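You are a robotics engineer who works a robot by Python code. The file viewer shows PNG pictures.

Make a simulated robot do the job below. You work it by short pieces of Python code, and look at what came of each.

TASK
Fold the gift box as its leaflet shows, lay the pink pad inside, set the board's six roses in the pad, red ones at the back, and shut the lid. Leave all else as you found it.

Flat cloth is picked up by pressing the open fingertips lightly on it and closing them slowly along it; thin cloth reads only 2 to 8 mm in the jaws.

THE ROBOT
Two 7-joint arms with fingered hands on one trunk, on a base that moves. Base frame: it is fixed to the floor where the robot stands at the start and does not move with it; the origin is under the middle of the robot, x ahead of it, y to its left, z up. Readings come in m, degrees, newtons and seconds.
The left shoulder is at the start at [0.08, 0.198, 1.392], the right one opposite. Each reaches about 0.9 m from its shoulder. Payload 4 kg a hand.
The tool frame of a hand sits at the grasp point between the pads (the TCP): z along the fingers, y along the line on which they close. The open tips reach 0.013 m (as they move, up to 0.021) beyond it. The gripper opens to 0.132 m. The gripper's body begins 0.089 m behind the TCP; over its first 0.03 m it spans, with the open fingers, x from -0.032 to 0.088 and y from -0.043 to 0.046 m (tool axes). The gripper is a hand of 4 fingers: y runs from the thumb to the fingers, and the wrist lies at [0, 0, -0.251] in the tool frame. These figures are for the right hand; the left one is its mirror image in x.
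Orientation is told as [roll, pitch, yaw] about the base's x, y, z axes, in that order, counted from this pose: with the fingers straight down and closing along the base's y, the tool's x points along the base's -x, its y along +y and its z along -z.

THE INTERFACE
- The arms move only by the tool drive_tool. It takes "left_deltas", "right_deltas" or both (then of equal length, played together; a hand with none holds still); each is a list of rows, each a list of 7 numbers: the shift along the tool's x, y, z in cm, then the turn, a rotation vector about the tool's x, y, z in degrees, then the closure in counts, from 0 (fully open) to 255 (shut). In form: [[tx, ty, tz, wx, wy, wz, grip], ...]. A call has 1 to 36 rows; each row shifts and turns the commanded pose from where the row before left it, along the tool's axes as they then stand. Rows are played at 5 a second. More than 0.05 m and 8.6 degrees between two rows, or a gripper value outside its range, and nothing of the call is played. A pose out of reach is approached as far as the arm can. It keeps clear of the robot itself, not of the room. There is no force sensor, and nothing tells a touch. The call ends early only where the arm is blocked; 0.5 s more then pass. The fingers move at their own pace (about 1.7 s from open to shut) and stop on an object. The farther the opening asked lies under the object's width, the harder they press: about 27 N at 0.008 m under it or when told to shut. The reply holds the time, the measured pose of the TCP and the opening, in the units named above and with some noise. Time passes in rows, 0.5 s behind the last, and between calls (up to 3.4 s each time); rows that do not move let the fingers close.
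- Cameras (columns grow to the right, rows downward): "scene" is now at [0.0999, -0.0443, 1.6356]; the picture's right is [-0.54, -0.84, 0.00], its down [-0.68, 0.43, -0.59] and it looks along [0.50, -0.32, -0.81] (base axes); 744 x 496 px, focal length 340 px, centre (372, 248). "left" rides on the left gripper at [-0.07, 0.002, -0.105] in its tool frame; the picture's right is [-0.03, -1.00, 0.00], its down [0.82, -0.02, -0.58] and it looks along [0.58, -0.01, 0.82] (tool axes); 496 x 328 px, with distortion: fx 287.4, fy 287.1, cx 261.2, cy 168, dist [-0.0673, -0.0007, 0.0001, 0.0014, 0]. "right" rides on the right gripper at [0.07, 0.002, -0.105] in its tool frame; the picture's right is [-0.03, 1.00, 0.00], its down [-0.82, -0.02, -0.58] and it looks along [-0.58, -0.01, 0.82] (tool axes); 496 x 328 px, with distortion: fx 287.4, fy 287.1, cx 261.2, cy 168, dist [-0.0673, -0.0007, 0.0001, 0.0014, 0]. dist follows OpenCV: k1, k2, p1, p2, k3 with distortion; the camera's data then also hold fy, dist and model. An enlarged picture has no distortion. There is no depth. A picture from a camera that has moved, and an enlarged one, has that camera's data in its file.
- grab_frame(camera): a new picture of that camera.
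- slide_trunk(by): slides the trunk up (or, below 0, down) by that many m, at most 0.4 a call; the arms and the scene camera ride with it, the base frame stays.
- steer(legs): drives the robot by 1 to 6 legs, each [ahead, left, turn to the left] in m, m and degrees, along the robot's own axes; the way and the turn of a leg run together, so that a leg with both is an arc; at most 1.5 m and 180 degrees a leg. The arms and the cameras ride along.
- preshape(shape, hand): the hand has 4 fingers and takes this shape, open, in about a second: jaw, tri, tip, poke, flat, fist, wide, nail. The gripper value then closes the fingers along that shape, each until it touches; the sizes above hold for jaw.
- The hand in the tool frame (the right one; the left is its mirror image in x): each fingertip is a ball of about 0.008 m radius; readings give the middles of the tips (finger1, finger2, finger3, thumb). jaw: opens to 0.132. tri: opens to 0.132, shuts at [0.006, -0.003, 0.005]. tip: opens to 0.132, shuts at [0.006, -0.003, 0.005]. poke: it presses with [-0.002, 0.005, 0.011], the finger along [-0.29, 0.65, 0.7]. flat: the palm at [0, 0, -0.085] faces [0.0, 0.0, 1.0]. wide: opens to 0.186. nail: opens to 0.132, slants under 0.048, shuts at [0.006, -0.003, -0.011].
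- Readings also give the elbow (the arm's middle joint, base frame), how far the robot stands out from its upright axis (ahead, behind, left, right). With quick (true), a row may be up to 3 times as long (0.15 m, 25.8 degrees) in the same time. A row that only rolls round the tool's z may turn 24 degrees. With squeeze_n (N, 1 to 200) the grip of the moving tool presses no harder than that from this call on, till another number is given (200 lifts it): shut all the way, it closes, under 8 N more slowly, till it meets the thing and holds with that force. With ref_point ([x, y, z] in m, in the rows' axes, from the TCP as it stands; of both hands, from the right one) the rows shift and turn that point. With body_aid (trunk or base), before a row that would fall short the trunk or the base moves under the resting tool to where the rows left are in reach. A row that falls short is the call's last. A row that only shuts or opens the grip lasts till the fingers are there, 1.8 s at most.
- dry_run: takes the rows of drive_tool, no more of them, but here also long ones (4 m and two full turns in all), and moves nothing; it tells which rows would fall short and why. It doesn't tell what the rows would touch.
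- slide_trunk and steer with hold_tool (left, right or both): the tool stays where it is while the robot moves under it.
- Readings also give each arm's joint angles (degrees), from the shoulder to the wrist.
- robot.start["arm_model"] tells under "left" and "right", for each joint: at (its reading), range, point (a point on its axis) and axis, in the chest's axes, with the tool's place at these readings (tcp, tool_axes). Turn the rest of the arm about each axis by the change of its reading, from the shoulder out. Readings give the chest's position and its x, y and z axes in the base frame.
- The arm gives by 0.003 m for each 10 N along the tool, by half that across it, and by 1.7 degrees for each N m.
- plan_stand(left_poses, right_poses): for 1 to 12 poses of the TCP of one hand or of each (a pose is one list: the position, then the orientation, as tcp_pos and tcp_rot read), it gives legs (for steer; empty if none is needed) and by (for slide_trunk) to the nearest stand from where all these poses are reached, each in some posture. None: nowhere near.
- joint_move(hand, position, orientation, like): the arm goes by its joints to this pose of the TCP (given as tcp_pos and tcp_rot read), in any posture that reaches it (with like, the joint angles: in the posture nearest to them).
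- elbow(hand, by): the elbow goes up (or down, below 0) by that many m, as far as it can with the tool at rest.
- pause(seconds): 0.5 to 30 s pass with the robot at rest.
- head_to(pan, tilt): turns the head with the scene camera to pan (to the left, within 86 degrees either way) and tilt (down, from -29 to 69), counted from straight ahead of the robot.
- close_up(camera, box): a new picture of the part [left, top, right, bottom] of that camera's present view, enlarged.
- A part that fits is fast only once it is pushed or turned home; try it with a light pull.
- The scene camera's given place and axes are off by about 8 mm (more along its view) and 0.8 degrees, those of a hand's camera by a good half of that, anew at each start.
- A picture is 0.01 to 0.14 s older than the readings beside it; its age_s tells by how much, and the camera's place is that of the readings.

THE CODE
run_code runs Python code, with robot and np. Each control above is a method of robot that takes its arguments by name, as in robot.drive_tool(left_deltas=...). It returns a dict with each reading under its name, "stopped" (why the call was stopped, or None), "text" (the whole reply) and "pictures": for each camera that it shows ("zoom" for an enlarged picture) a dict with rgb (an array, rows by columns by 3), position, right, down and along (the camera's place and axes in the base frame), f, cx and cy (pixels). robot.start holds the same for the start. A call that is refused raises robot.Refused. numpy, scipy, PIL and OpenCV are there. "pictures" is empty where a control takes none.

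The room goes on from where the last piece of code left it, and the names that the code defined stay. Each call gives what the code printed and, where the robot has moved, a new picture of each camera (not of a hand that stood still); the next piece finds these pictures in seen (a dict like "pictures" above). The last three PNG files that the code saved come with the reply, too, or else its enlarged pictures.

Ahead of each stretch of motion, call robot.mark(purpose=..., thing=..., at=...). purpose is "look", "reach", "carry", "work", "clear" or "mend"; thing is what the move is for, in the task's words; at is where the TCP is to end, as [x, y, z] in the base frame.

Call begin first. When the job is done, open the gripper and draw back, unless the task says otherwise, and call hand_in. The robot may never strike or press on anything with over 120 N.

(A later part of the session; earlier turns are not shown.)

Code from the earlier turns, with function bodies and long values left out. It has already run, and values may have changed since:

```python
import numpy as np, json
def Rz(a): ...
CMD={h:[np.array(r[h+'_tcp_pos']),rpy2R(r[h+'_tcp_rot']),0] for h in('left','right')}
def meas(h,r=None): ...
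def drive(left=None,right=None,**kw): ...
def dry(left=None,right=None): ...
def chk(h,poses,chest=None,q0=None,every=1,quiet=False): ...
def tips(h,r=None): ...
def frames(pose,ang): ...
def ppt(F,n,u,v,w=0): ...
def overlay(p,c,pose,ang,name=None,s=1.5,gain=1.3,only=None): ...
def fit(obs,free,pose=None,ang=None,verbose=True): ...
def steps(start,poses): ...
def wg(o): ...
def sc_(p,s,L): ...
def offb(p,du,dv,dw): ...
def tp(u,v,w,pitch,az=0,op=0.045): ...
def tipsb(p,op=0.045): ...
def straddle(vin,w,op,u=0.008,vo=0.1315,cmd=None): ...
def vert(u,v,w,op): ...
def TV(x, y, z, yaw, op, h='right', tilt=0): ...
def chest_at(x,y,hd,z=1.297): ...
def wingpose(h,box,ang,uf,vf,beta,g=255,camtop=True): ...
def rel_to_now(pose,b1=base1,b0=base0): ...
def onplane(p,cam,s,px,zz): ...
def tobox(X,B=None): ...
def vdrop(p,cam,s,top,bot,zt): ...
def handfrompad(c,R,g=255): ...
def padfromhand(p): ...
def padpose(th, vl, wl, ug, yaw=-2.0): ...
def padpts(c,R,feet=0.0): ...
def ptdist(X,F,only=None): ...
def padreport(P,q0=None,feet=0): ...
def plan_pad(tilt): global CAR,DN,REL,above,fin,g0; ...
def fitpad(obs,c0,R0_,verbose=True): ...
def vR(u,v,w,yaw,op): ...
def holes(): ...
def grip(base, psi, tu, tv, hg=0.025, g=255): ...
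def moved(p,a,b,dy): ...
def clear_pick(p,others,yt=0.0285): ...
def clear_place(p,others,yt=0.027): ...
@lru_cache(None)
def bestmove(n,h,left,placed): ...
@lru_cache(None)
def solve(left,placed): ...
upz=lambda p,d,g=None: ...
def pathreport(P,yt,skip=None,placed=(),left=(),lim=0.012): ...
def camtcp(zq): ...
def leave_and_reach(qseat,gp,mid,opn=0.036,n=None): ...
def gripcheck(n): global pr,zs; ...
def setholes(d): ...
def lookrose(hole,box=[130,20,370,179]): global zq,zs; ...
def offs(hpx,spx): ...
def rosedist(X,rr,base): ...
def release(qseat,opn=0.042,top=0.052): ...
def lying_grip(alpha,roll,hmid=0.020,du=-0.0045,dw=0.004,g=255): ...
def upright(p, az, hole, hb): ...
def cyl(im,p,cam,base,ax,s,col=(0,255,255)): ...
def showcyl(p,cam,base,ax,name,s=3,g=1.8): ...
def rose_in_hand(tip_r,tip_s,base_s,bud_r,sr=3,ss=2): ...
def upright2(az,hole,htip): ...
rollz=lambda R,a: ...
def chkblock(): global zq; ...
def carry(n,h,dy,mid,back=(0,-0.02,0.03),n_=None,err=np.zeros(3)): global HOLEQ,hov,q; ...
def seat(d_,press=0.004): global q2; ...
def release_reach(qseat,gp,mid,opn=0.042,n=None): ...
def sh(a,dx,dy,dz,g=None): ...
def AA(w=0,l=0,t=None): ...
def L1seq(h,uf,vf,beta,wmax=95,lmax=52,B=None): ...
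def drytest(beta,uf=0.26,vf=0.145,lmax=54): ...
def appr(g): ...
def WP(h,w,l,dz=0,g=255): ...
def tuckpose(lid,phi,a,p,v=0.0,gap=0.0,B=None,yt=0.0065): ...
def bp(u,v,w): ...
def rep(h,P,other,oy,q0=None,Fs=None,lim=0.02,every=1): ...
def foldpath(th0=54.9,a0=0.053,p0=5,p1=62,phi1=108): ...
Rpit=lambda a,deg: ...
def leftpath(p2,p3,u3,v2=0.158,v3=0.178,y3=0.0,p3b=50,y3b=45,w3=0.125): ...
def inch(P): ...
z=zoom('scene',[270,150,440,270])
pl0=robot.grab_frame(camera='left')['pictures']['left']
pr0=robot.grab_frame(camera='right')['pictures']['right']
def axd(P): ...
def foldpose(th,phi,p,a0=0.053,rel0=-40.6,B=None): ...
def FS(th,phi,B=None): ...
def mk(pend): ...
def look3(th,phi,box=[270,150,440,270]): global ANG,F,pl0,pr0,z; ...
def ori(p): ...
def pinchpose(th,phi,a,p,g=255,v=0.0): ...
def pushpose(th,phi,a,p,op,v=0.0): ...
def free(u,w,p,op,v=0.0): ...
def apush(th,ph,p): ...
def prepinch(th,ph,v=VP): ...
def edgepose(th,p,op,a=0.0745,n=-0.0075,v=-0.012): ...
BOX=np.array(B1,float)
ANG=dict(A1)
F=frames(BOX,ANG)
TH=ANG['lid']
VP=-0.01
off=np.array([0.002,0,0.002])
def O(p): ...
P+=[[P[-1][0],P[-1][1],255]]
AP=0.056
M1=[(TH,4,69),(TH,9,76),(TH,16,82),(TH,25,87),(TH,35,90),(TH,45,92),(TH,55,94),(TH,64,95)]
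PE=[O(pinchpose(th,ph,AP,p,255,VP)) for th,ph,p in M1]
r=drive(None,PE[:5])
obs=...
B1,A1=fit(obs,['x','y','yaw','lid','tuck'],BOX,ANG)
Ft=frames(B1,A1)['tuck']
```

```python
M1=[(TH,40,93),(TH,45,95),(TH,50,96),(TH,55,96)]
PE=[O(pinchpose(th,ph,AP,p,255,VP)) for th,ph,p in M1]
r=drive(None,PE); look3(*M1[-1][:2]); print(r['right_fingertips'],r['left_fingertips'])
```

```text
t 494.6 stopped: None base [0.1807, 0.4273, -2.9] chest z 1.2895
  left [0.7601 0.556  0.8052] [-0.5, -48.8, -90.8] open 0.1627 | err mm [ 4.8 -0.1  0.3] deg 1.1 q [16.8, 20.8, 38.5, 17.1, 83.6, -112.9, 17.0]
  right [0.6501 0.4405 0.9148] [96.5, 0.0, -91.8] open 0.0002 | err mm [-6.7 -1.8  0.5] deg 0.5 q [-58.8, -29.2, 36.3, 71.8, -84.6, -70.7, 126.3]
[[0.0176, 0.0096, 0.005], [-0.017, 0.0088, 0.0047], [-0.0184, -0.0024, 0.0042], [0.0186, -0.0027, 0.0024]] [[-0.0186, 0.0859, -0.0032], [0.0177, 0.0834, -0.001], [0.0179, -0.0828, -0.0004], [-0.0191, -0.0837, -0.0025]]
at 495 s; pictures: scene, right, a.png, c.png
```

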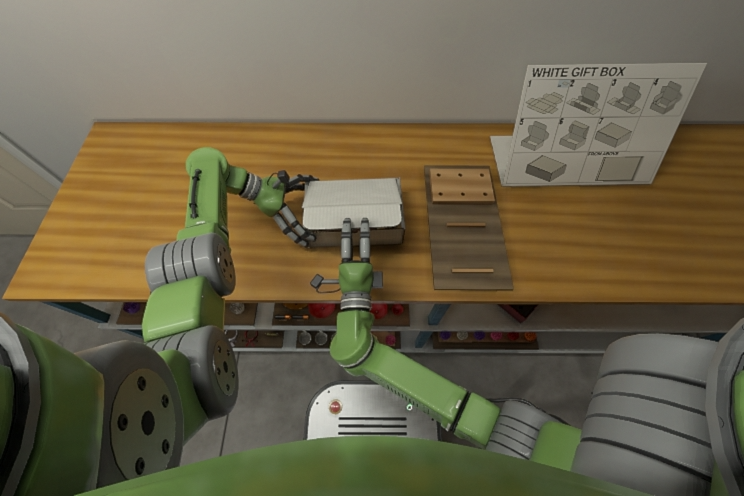

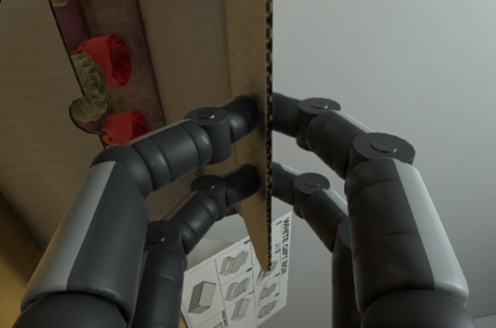

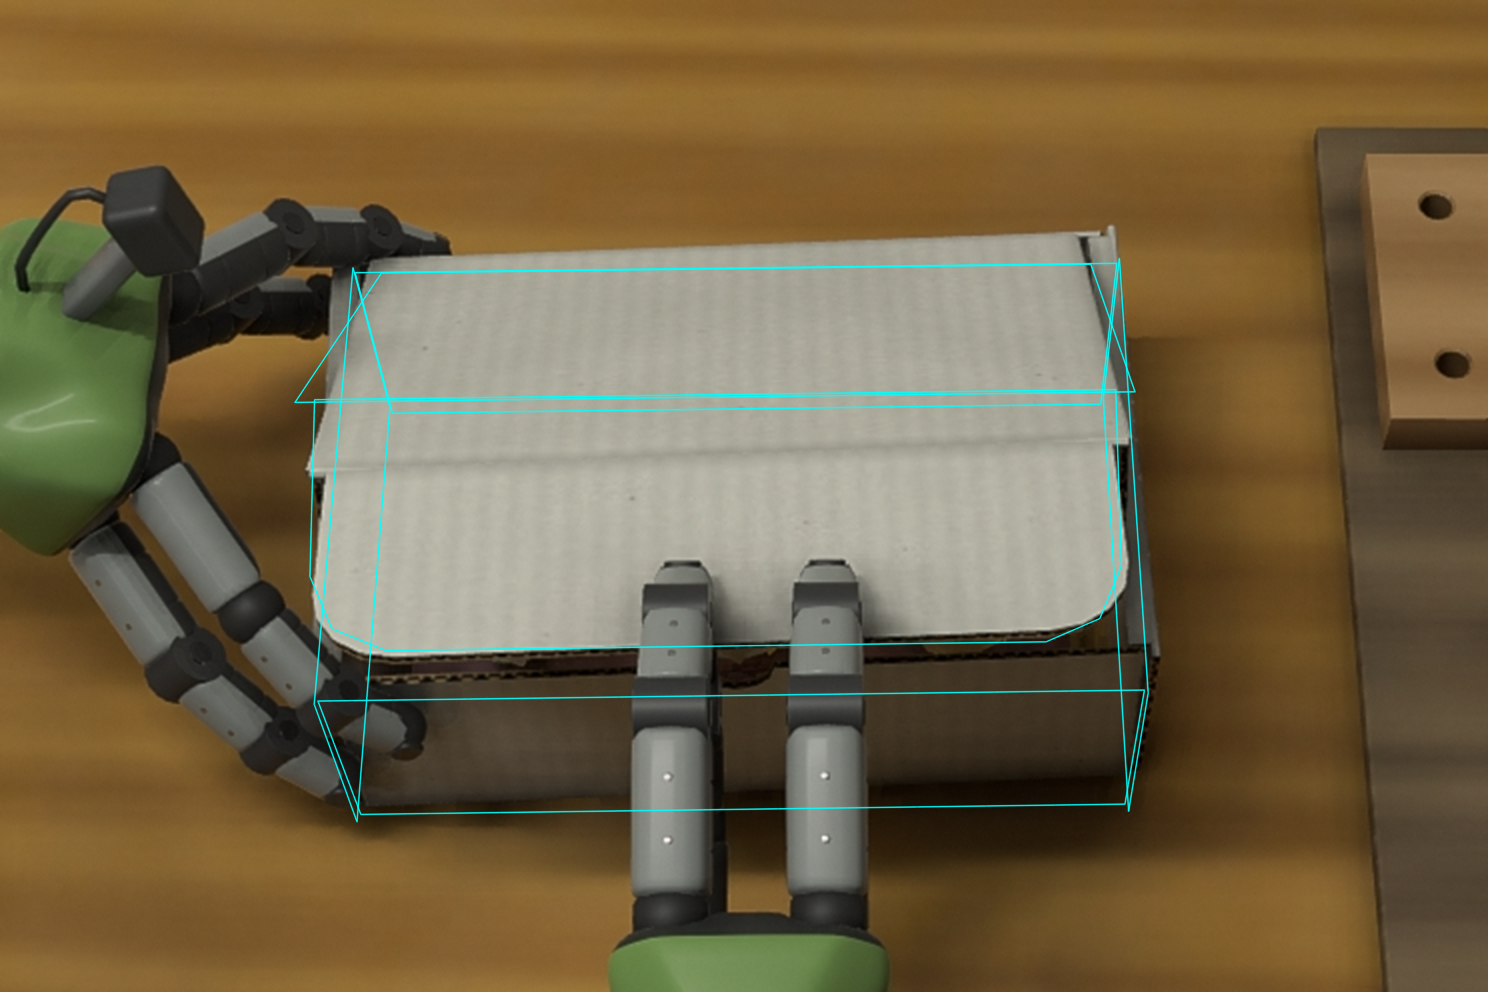

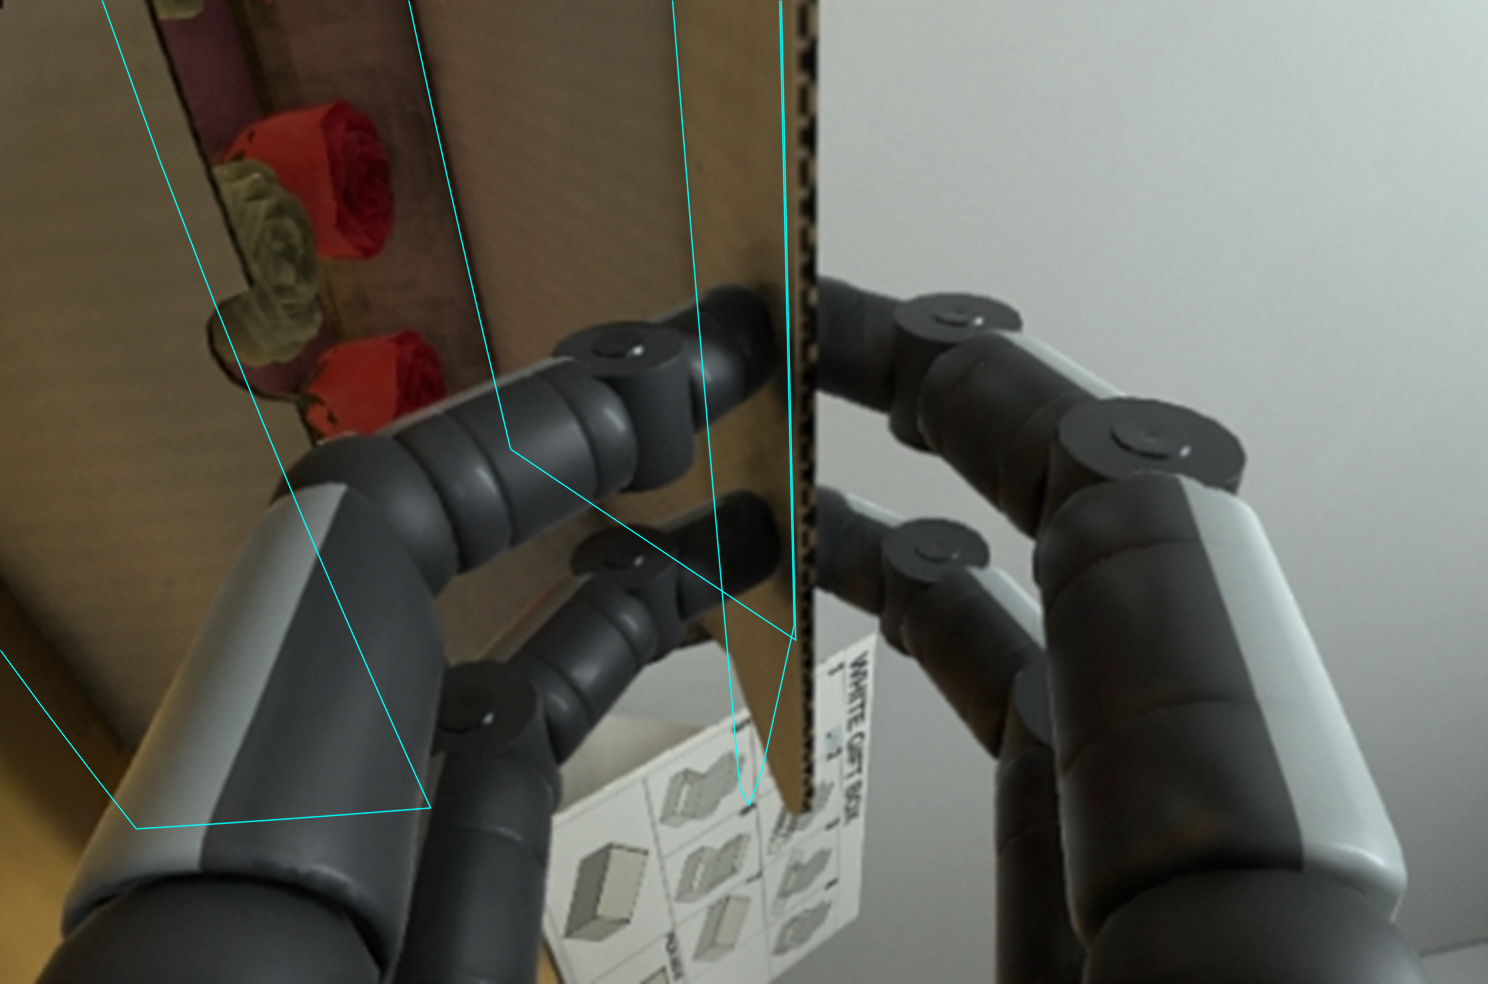

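```python
def fitstate(L,free=['x','y','yaw','lid','tuck'],extra=()):
    names={'sb':('sideR',(0.0775,-0.194)),'sf':('sideR',(-0.0775,-0.194)),'cl':('lid',(0.298,0.11)),'cr':('lid',(0.298,-0.11)),
      'te':('tuck',(0.366,0.085),(0.366,-0.085)),'hi':('lid',(0.15,0.11),(0.15,-0.11)),'ft':('front',(-0.149,0.118),(-0.149,-0.118)),'fb':('base',(-0.077,0.12),(-0.077,-0.12))}
    return fit(sc_(z,2,[(px,)+names[k] for k,px in L])+list(extra),free,BOX,ANG)
ANG['front']=90.8; ANG['back']=90.4
L=[('sb',(1112,227)),('sf',(1157,657)),('cl',(308,472)),('cr',(1129,444)),('te',(420,656)),('te',(980,637)),('hi',(500,256)),('hi',(1000,237)),('ft',(450,677)),('ft',(1000,653)),('fb',(450,801)),('fb',(1000,782))]
B1,A1=fitstate(L); B2,A2=fitstate(L,['x','y','yaw','lid','tuck','z','pitch'])
for B,A in((B1,A1),(B2,A2)):
    Ft=frames(B,A)['tuck']; print((tips('right')-Ft[1])@Ft[0]-[0.298,0,-0.001])
overlay(pr0,'right',B2,A2,'c.png',3,gain=1.3,only=['lid','tuck','front']); overlay(pl0,'left',B2,A2,'b.png',2,gain=1.0,only=['lid','tuck','front','back','sideL','wingL'])
```

```text
{'x': np.float64(760.4), 'y': np.float64(449.8), 'yaw': np.float64(-0.2), 'lid': np.float64(60.1), 'tuck': np.float64(17.4)} res mm [-0.3  0.2 -0.9 -0.3  0.2  0.3  0.9 -0.  -0.2  0.2  0.6  0.1  0.  -1.  -0.1  0.5]
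{'x': np.float64(759.1), 'y': np.float64(449.8), 'yaw': np.float64(-0.2), 'lid': np.float64(60.5), 'tuck': np.float64(17.4), 'z': np.float64(763.2), 'pitch': np.float64(0.5)} res mm [-0.3  0.4 -0.7 -0.6 -0.1  0.2  0.9  0.  -0.2  0.2  0.5 -0.1  0.4 -0.7 -0.3  0.2]
[[ 0.055   0.0078 -0.0059]
 [ 0.056  -0.0268 -0.0049]
 [ 0.0529 -0.0282  0.0059]
 [ 0.0535  0.0089  0.0066]]
[[ 0.0542  0.0077 -0.0051]
 [ 0.0552 -0.0268 -0.004 ]
 [ 0.0521 -0.0283  0.0068]
 [ 0.0527  0.0088  0.0074]]
at 495 s; pictures: c.png, b.png
```

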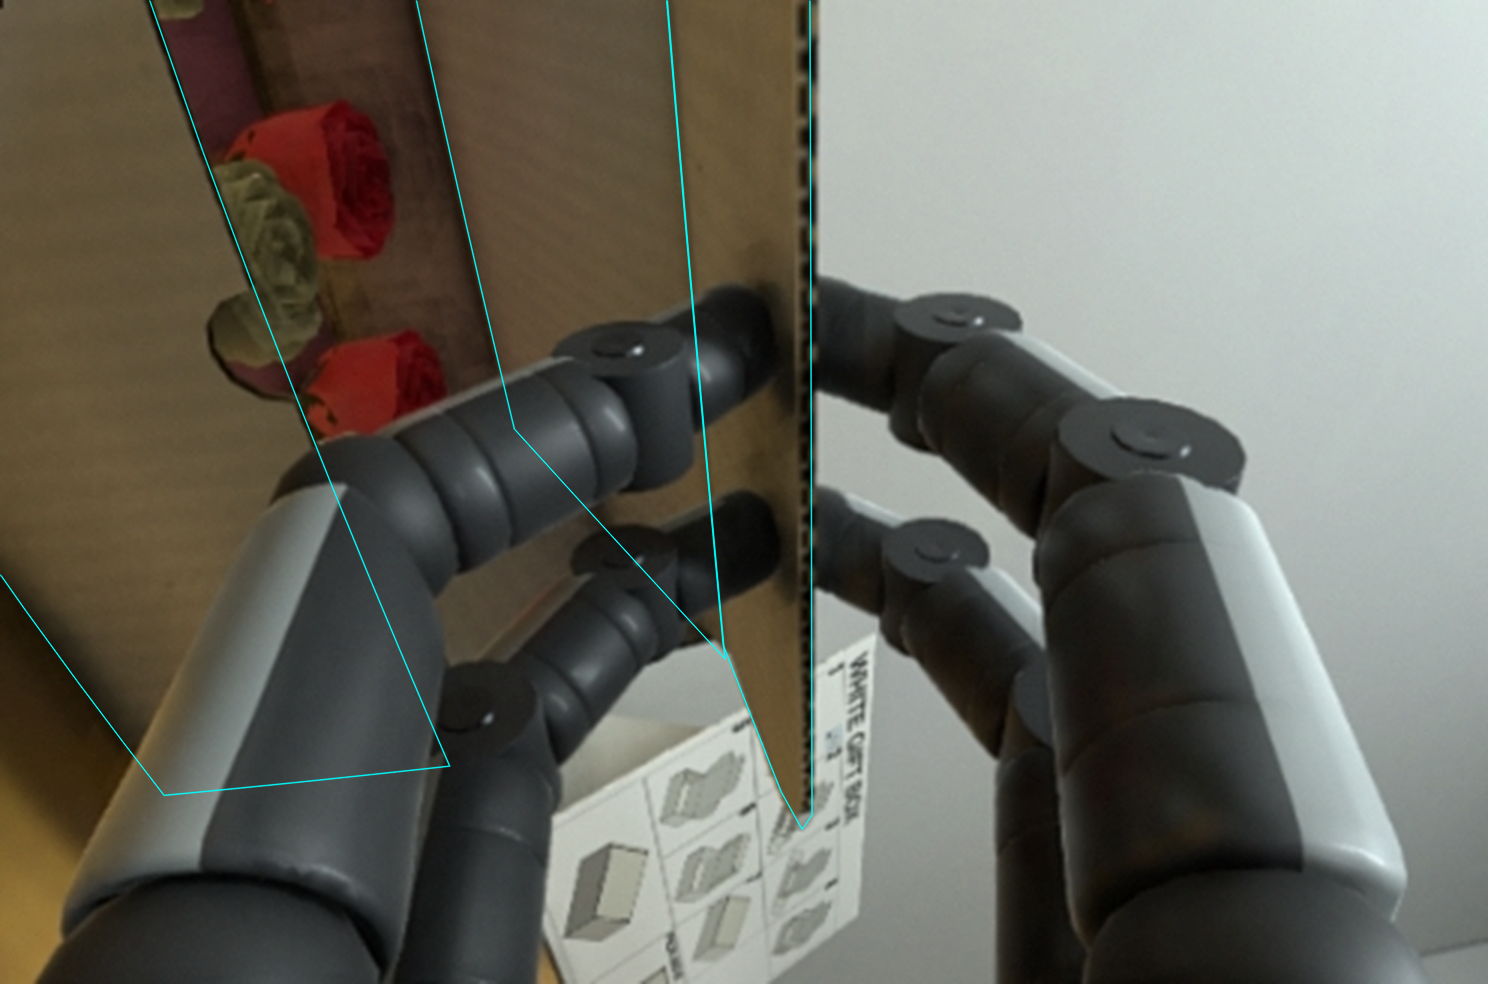

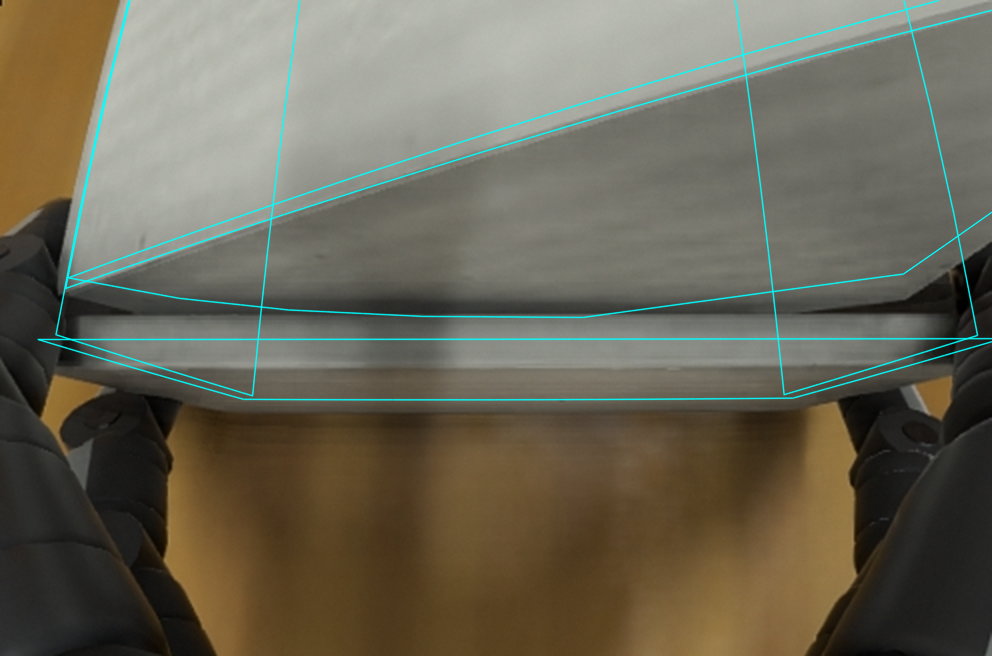

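```python
BOX0=BOX.copy(); BOX=np.array(B1,float); ANG=dict(A1); AP=0.0545
base=pinchpose(ANG['lid'],ANG['tuck'],AP,96,255,VP); offc=CMD['right'][0]-base[0]; print(np.round(offc*1000,1))
def OC(p): return [p[0]+offc,p[1],p[2]]
M1=[(59.5,22,98),(58.5,29,100),(57.3,36,102),(56,43,104)]
PE=[OC(pinchpose(th,ph,AP,p,255,VP)) for th,ph,p in M1]; PE=[CMD['right']]+PE; steps(CMD['right'],PE)
o=chk('right',PE,every=4); d=dry(None,PE)
if 'every row' in d['text']:
    r=drive([CMD['left']]*len(PE),PE,squeeze_n=32); look3(*M1[-1][:2]); print(r['right_fingertips'],r['left_fingertips'])
```

```text
[ 7.6  2.  -4.3]
max step cm 0.4 deg 2.0
0 [0.657 0.442 0.914] q [-57 -29  36  71 -85 -69 126] e 0.0mm 0.0 post 0.666 dq 2 elbow [0.24 0.21 0.98] wr [0.41 0.45 0.89]
4 [0.662 0.442 0.903] q [-55 -21  29  64 -97 -74 140] e 0.0mm 0.0 post 0.681 dq 4 elbow [0.25 0.23 0.97] wr [0.42 0.45 0.84]
every row is in reach
right fingertips at the last pose, as now bent (base frame): [[0.664, 0.46, 0.91], [0.662, 0.424, 0.911], [0.664, 0.424, 0.899], [0.665, 0.46, 0.898]]
t 496.2 stopped: None base [0.1808, 0.4273, -2.9] chest z 1.2906
  left [0.7612 0.5572 0.8068] [-0.5, -48.8, -90.8] open 0.1613 | err mm [5.9 1.1 1.9] deg 1.1 q [16.9, 20.7, 38.7, 17.1, 83.7, -113.0, 17.1]
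  right [0.6578 0.4399 0.9029] [104.6, -0.2, -91.4] open 0.0002 | err mm [-4.3 -2.4  0.4] deg 0.7 q [-56.4, -21.3, 28.3, 64.4, -96.8, -74.8, 140.6]
[[0.0173, 0.0082, 0.0049], [-0.0183, 0.0081, 0.0042], [-0.0177, -0.0036, 0.0051], [0.0179, -0.0031, 0.0041]] [[-0.0179, 0.0835, -0.0033], [0.0179, 0.0825, -0.0003], [0.0176, -0.083, -0.0006], [-0.0193, -0.0814, -0.0019]]
at 496 s; pictures: scene, right, a.png, c.png
```

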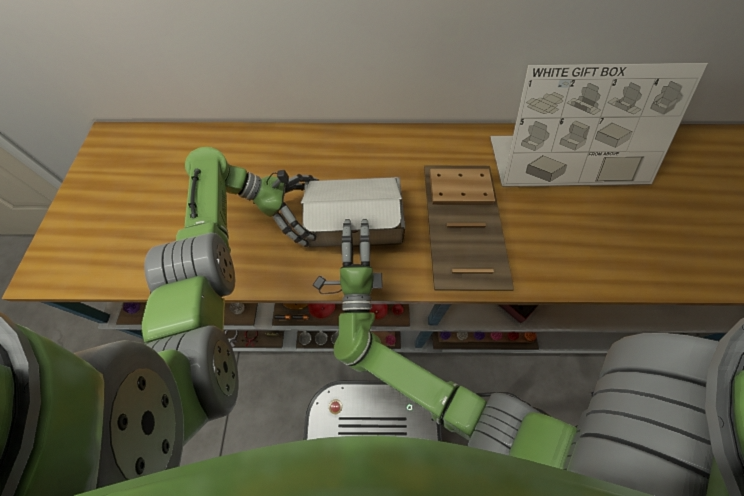

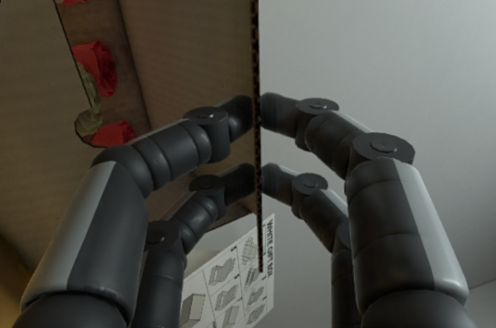

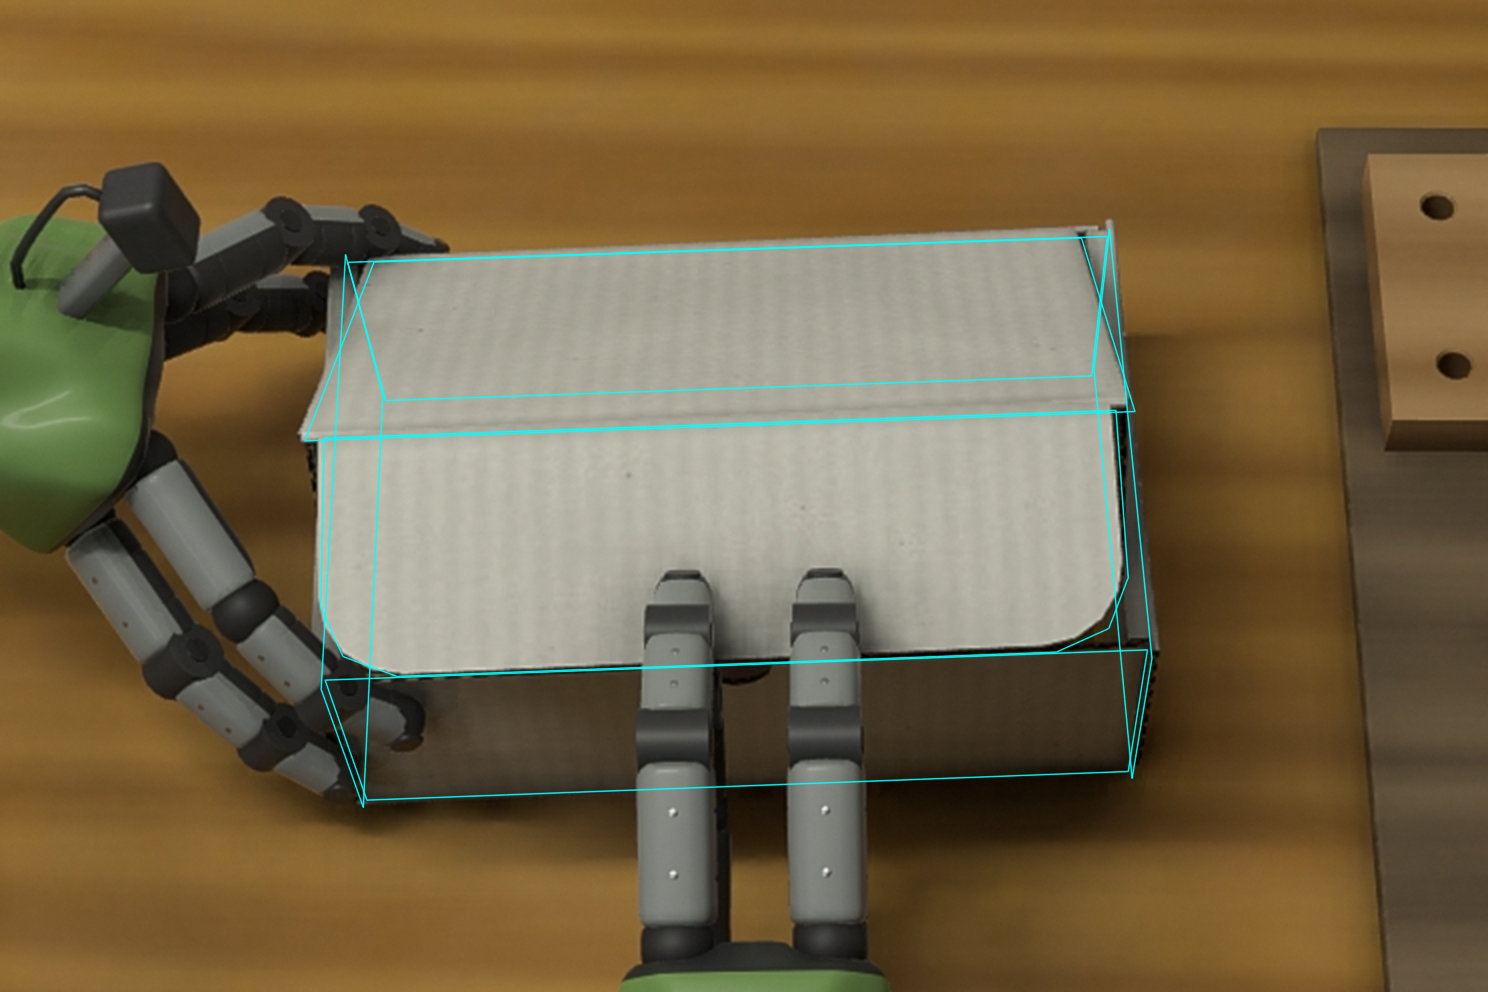

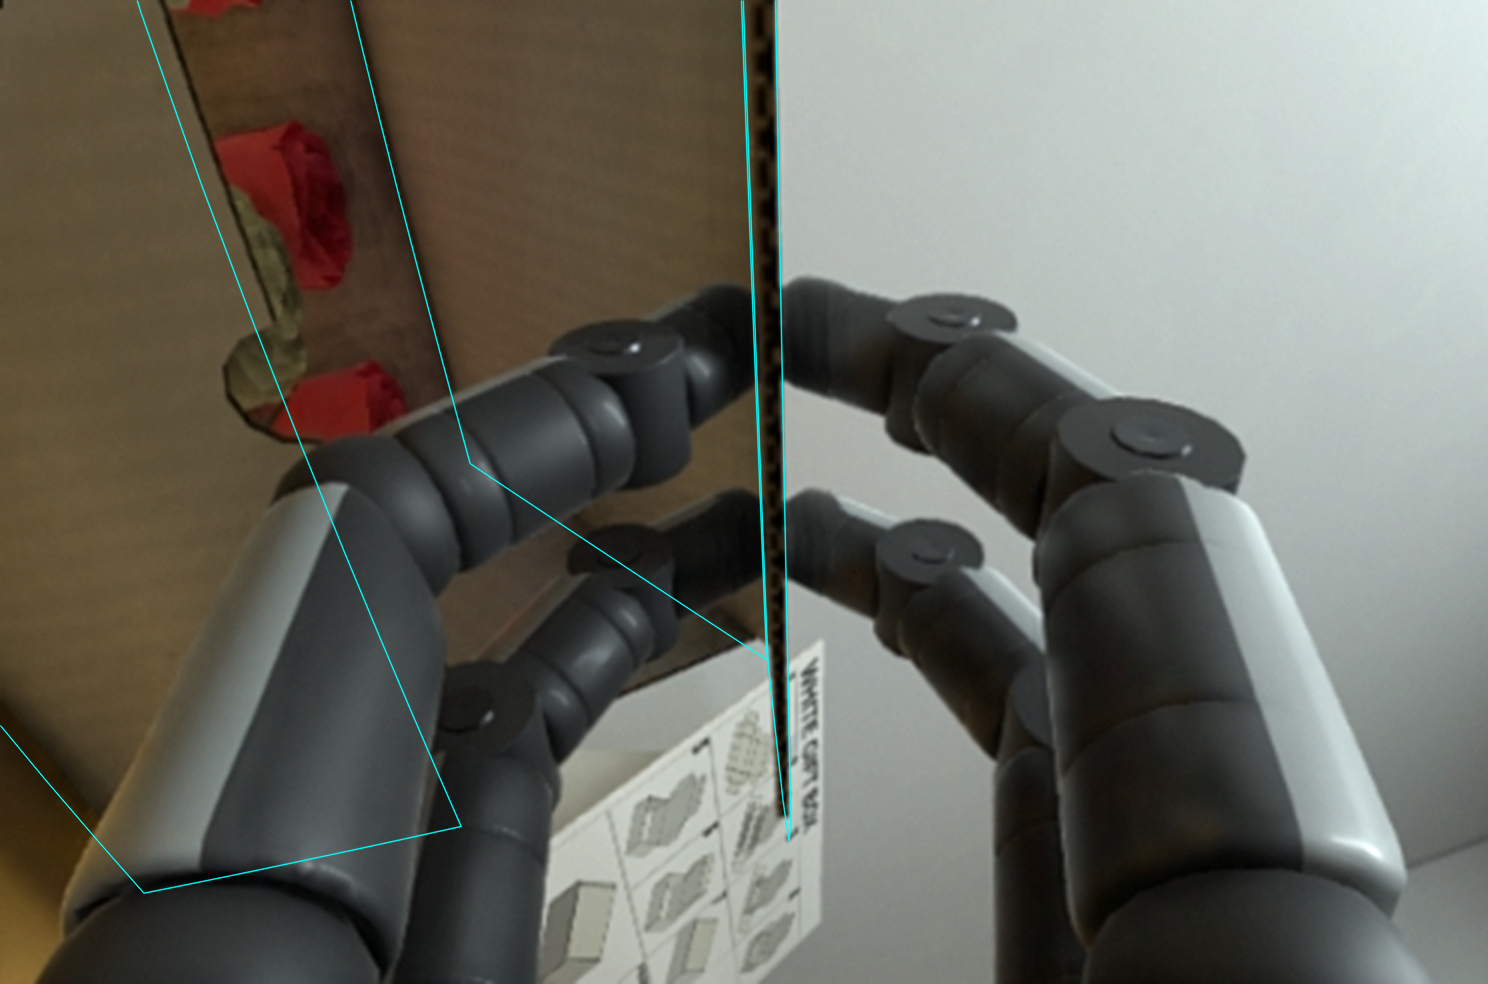

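```python
M1=[(54.8,49,105),(53.5,56,105),(52.3,64,105),(51.5,72,105)]
PE=[OC(pinchpose(th,ph,AP,p,255,VP)) for th,ph,p in M1]; steps(CMD['right'],PE)
d=dry(None,PE)
if 'every row' in d['text']:
    r=drive(None,PE); look3(*M1[-1][:2]); print(r['right_fingertips'],r['left_fingertips'])
```

```text
max step cm 0.6 deg 1.0
every row is in reach
right fingertips at the last pose, as now bent (base frame): [[0.679, 0.46, 0.897], [0.677, 0.424, 0.897], [0.681, 0.424, 0.886], [0.681, 0.46, 0.885]]
t 497.5 stopped: None base [0.1807, 0.4273, -2.9] chest z 1.2945
  left [0.7611 0.5569 0.8068] [-0.6, -48.8, -91.0] open 0.1613 | err mm [5.8 0.8 1.9] deg 0.9 q [16.8, 21.4, 37.6, 17.1, 83.2, -112.4, 16.5]
  right [0.671  0.441  0.8926] [106.2, 0.2, -91.3] open 0.0002 | err mm [-6.4 -1.2  2.2] deg 1.3 q [-53.6, -16.2, 25.3, 58.6, -101.3, -75.5, 147.0]
[[0.0184, 0.0067, 0.0047], [-0.018, 0.0066, 0.0029], [-0.0182, -0.0058, 0.006], [0.0181, -0.0058, 0.0046]] [[-0.0179, 0.0835, -0.0033], [0.0179, 0.0825, -0.0003], [0.0176, -0.083, -0.0006], [-0.019, -0.0819, -0.003]]
at 497 s; pictures: scene, right, a.png, c.png
```

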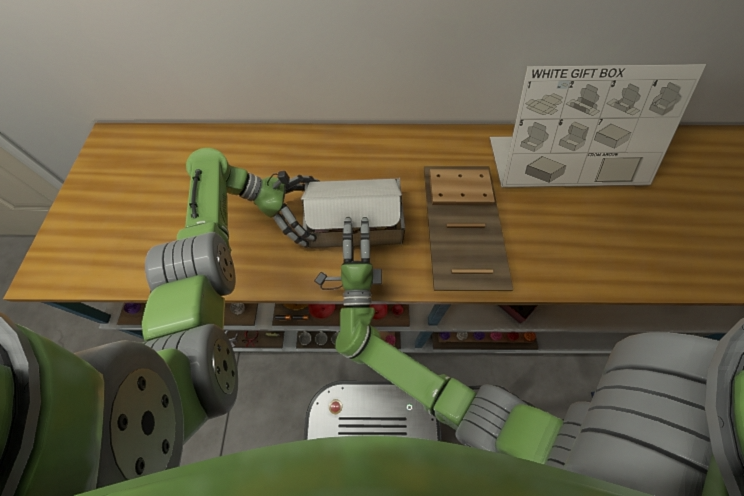

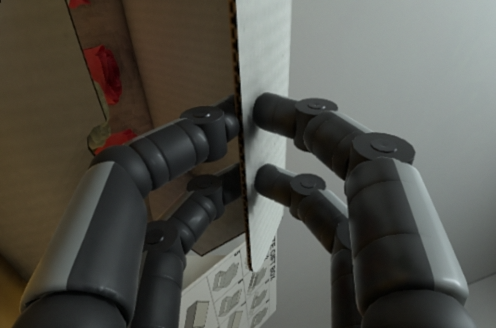

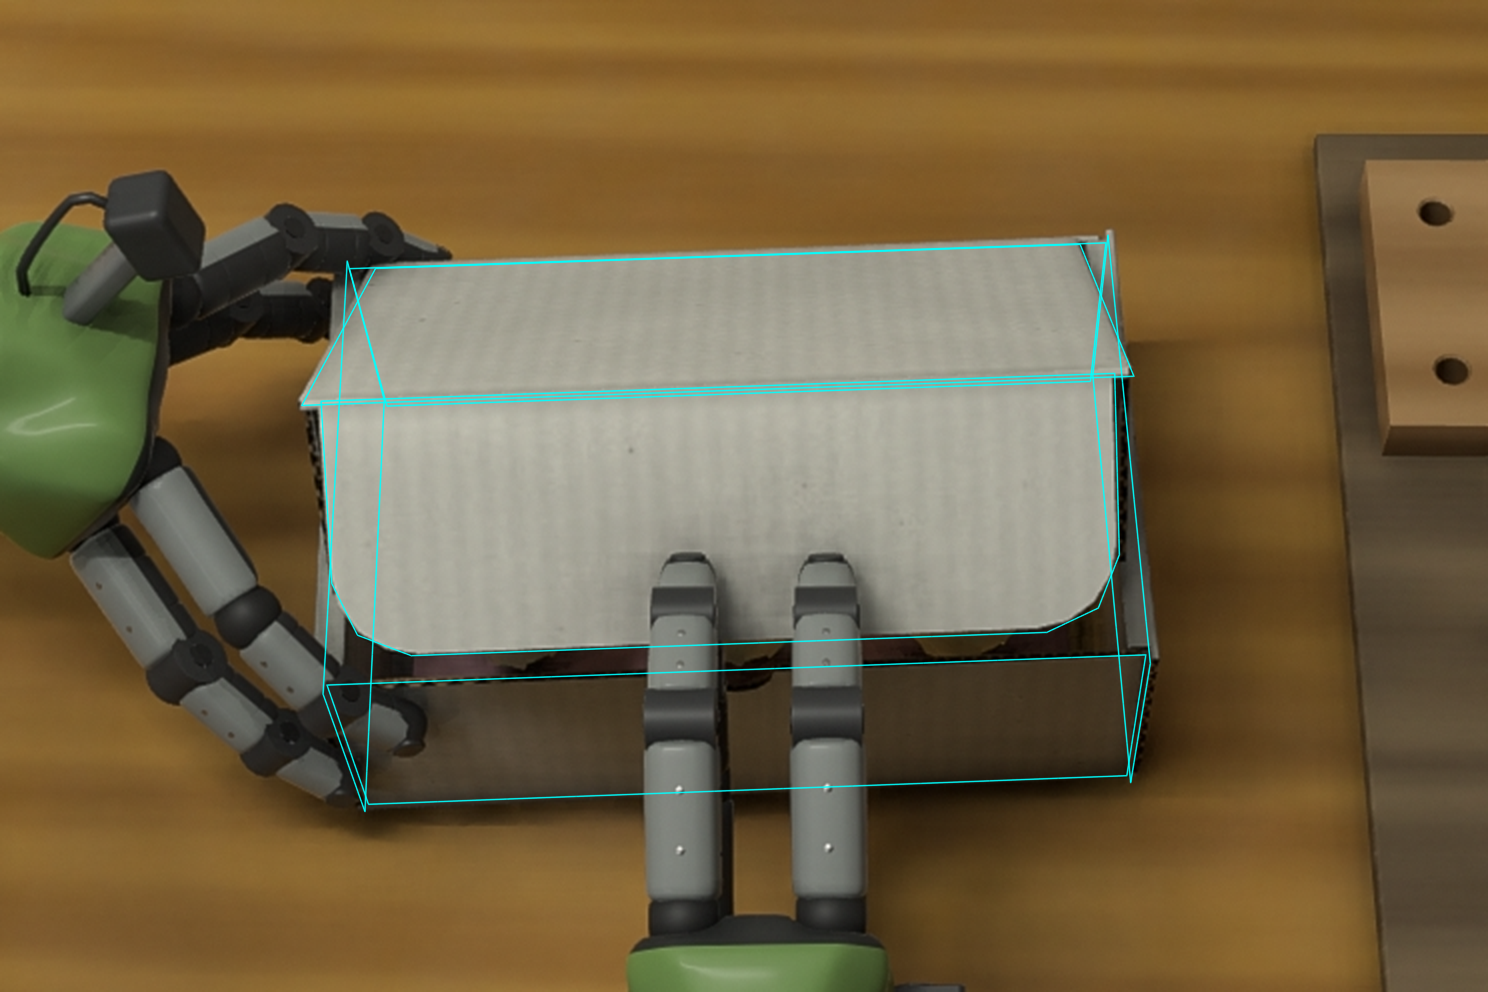

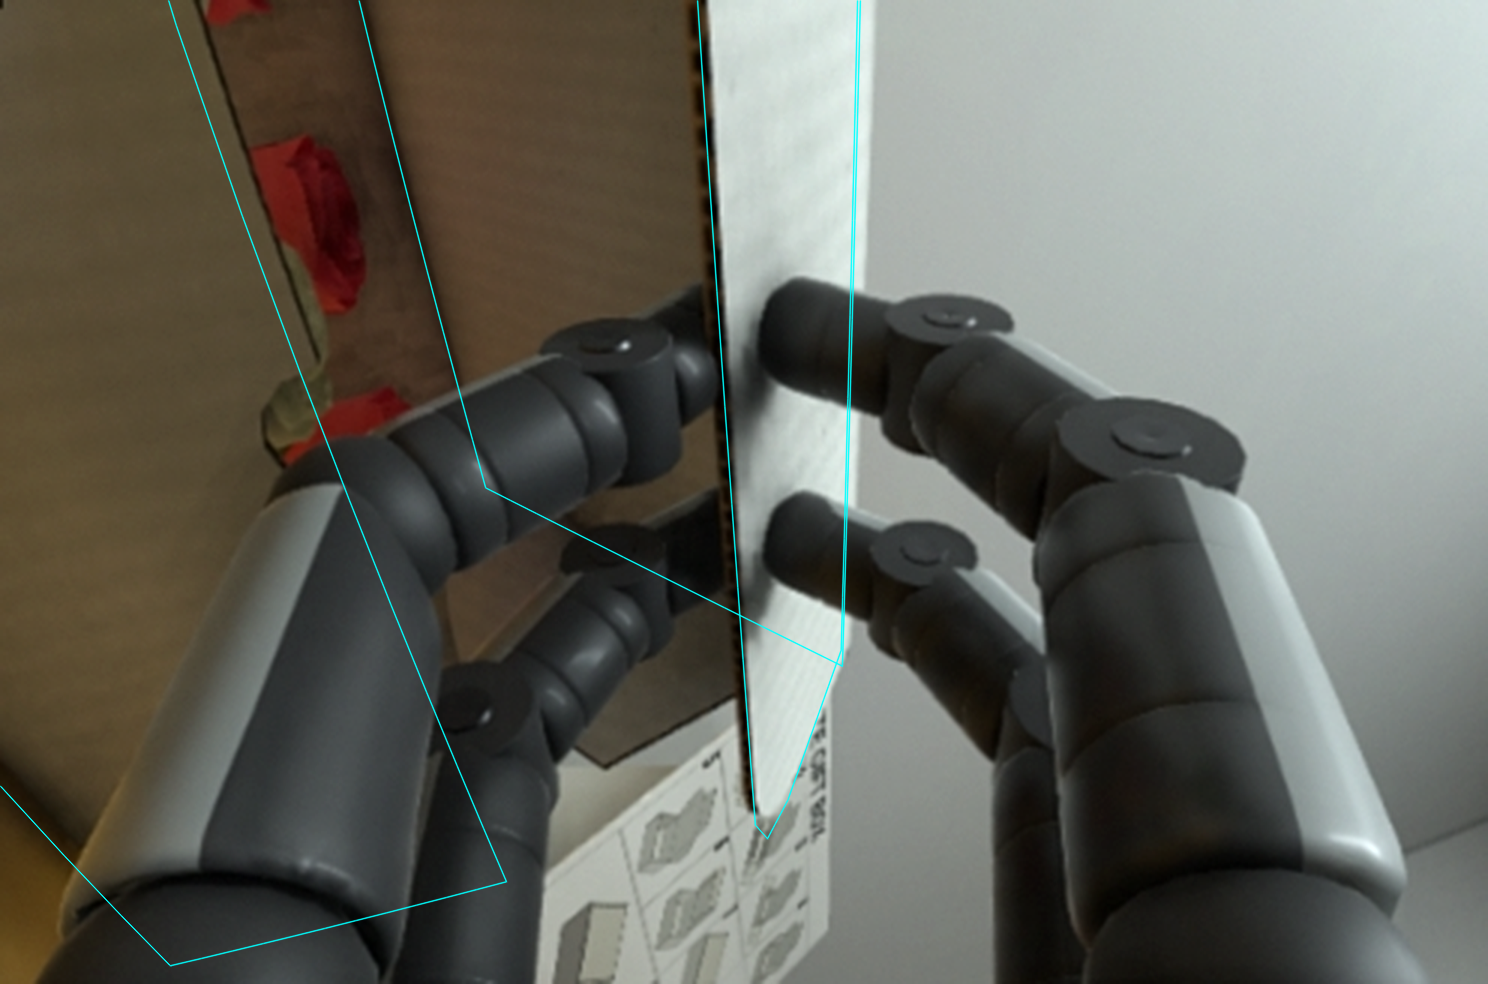

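```python
L=[('sb',(1110,232)),('sf',(1156,660)),('cl',(301,406)),('cr',(1131,376)),('te',(450,655)),('te',(980,636)),('hi',(500,260)),('hi',(1000,241)),('ft',(450,682)),('ft',(1000,660))]
ex=[(pr0,'right',(703/3,60/3),'tuck',(0.366,0.085),(0.366,-0.085)),(pr0,'right',(745/3,720/3),'tuck',(0.366,0.085),(0.366,-0.085))]
B1,A1=fitstate(L,extra=ex)
BOX=np.array(B1,float); ANG=dict(A1); Rb_=Rz(BOX[3]); Ft=frames(BOX,ANG)['tuck']; tl=(tips('right')-Ft[1])@Ft[0]-[0.298,0,-0.001]; print(tl)
Rc=CMD['right'][1]; print('hand yaw vs box',np.degrees(np.arctan2(*(Rb_.T@Rc[:,0])[[0,1]])))
def ori(p):
    Rh=Rz(-1.3); pr_=np.radians(p); zz=Rh@np.array([np.sin(pr_),0,-np.cos(pr_)]); x=Rh@np.array([0,1.,0]); nd=Rh@np.array([-np.cos(pr_),0,-np.sin(pr_)])
    return np.stack([x,np.cross(zz,x),zz],1),zz,nd
A0_=tl[:2,0].mean(); D0=ANG['lid']+0.4+ANG['tuck']-105; print(A0_,D0)
def apush(th,ph,p): return A0_-0.008*np.radians(th+0.4+ph-p-D0)
def pushpose(th,phi,p,op,v=VP):
    R,t=FS(th,phi)['tuck']; X=R@np.array([0.298+apush(th,phi,p),v,-0.0088])+t; Rr,zz,nd=ori(p); return [X-0.0045*zz+(op/2+0.008)*nd,Rr,wg(op)]
b0=pushpose(ANG['lid'],ANG['tuck'],105,-0.002); print('cmd-model',np.round((CMD['right'][0]-b0[0])*1000,1),'meas-model',np.round((meas('right')[0]-b0[0])*1000,1))
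offc=CMD['right'][0]-b0[0]
M2=[(52,72,104,0.005),(52,73,99,0.014),(52,75,92,0.022),(52.3,79,85,0.026),(52.7,84,78,0.026),(53.2,89,71,0.026),(53.8,94,64,0.026),(54.5,99,58,0.026),(55.3,103,53,0.026),(56,106,50,0.026)]
PF=[OC(pushpose(*m)) for m in M2]; steps(CMD['right'],PF)
o=rep('right',[pushpose(*m) for m in M2],CMD['left'],0.083,Fs=[FS(*m[:2]) for m in M2])
for m in M2:
    Fi=FS(*m[:2]); X=pushpose(*m); low=X[0]+X[1]@np.array([0,-(m[3]/2+0.008),0.0045]); print(m[:3],'a %.4f'%apush(*m[:3]),'tip',np.round(tobox(ppt(Fi,'tuck',0.366,0,-0.001)),4)[[0,2]],'low',np.round((low-Fi['tuck'][1])@Fi['tuck'][0]-[0.298,0,-0.001],4)[[0,2]])
d=dry(None,PF)
```

```text
{'x': np.float64(761.2), 'y': np.float64(450.0), 'yaw': np.float64(-0.0), 'lid': np.float64(52.0), 'tuck': np.float64(71.5)} res mm [-0.1  0.1 -0.7 -0.1  0.3 -0.2  0.7 -0.4 -0.6 -0.1  0.2 -0.1  0.1 -0.1 -0.3  0.2]
[[ 0.0515  0.0093 -0.0048]
 [ 0.054  -0.0271 -0.0056]
 [ 0.0548 -0.0274  0.0071]
 [ 0.0554  0.0089  0.007 ]]
hand yaw vs box 1.7251365954160633
0.052714636855440006 18.952859815147875
cmd-model [ 8.6  2.1 -3.9] meas-model [ 2.2  0.9 -1.7]
max step cm 0.5 deg 7.0
0 [-0.091 -0.01   0.129] [-54 -18  27  60 -99 -73 144] e0.0 g-0.25 {'tuck': -2} hh 0.079 wr [0.43 0.45 0.83]
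1 [-0.091 -0.01   0.124] [-54 -21  30  63 -94 -69 137] e0.0 g-0.30 {'tuck': -2} hh 0.079 wr [0.42 0.45 0.85]
2 [-0.09 -0.01  0.12] [-55 -26  36  66 -85 -65 127] e0.0 g-0.36 {'tuck': -2} hh 0.077 wr [0.42 0.45 0.87]
3 [-0.09  -0.01   0.115] [-55 -30  41  68 -75 -62 116] e0.0 g-0.41 {'front': 16, 'tuck': -2} hh 0.077 wr [0.42 0.45 0.9 ]
4 [-0.089 -0.01   0.113] [-54 -33  47  70 -64 -61 106] e0.0 g-0.44 {'front': 15, 'tuck': -2} hh 0.077 wr [0.43 0.45 0.93]
5 [-0.088 -0.01   0.111] [-52 -36  52  70 -52 -61  95] e0.0 g-0.47 {'front': 15, 'tuck': -2} hh 0.078 wr [0.44 0.45 0.95]
6 [-0.087 -0.01   0.11 ] [-50 -38  58  70 -40 -63  86] e0.0 g-0.47 {'front': 15, 'tuck': -2} hh 0.078 wr [0.45 0.45 0.98]
7 [-0.086 -0.01   0.108] [-48 -38  62  70 -30 -66  79] e0.0 g-0.46 {'front': 15, 'tuck': -2} hh 0.077 wr [0.46 0.45 1.  ]
8 [-0.085 -0.01   0.107] [-47 -38  65  68 -22 -70  74] e0.0 g-0.44 {'front': 15, 'tuck': -2} hh 0.077 wr [0.48 0.44 1.02]
9 [-0.084 -0.01   0.106] [-45 -37  66  67 -17 -72  72] e0.0 g-0.43 {'front': 15, 'tuck': -2} hh 0.077 wr [0.48 0.44 1.03]
(52, 72, 104) a 0.0525 tip [-0.0979  0.1249] low [0.0598 0.0119]
(52, 73, 99) a 0.0517 tip [-0.0972  0.1239] low [0.065  0.0191]
(52, 75, 92) a 0.0504 tip [-0.0958  0.122 ] low [0.0724 0.0232]
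(52.3, 79, 85) a 0.0488 tip [-0.093   0.1174] low [0.0794 0.021 ]
(52.7, 84, 78) a 0.0471 tip [-0.0892  0.112 ] low [0.0831 0.0138]
(53.2, 89, 71) a 0.0454 tip [-0.0849  0.1068] low [0.0852 0.0055]
(53.8, 94, 64) a 0.0436 tip [-0.0804  0.1018] low [ 0.0854 -0.0036]
(54.5, 99, 58) a 0.0420 tip [-0.0755  0.097 ] low [ 0.0837 -0.0121]
(55.3, 103, 53) a 0.0406 tip [-0.0715  0.093 ] low [ 0.081  -0.0192]
(56, 106, 50) a 0.0397 tip [-0.0684  0.0901] low [ 0.0785 -0.0238]
every row is in reach
right fingertips at the last pose, as now bent (base frame): [[0.692, 0.46, 0.865], [0.69, 0.424, 0.865], [0.684, 0.424, 0.854], [0.684, 0.46, 0.855]]
at 497 s; pictures: scene
```

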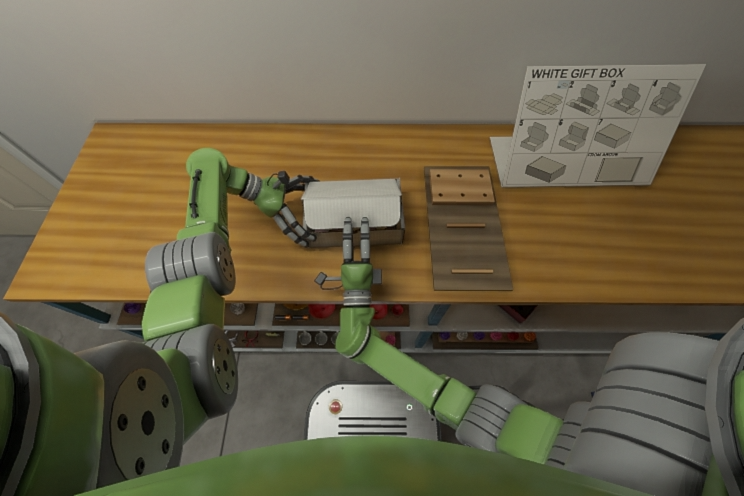

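```python
off1=offc.copy(); off2=np.array([0.005,0.002,-0.002])
PF=[]
for i,m in enumerate(M2):
    p=pushpose(*m); s=min(1,(i+1)/3); PF.append([p[0]+off1*(1-s)+off2*s,p[1],p[2]])
robot.mark(purpose='work',thing='tuck flap of the lid',at=[float(x) for x in PF[-1][0]])
r=drive(None,PF[:6]); look3(*M2[5][:2]); print(r['right_fingertips'],r['left_fingertips'])
```

```text
t 499.2 stopped: None base [0.1807, 0.4273, -2.9] chest z 1.2934
  left [0.7604 0.5556 0.8051] [-0.3, -48.6, -91.0] open 0.161 | err mm [ 5.1 -0.5  0.2] deg 1.1 q [16.7, 20.6, 38.3, 17.4, 83.2, -112.5, 16.6]
  right [0.6756 0.4416 0.8724] [71.6, -0.2, -91.4] open 0.0282 | err mm [-2.2 -0.7  1.4] deg 0.6 q [-52.9, -34.3, 49.9, 71.5, -52.6, -61.7, 95.9]
[[0.0183, 0.0268, 0.0053], [-0.0176, 0.0236, 0.0063], [-0.0176, -0.0211, 0.0051], [0.0187, -0.0205, 0.0045]] [[-0.018, 0.0819, -0.0035], [0.0183, 0.0819, -0.0015], [0.0176, -0.083, -0.0006], [-0.0189, -0.0833, -0.0024]]
at 499 s; pictures: scene, right, a.png, c.png
```

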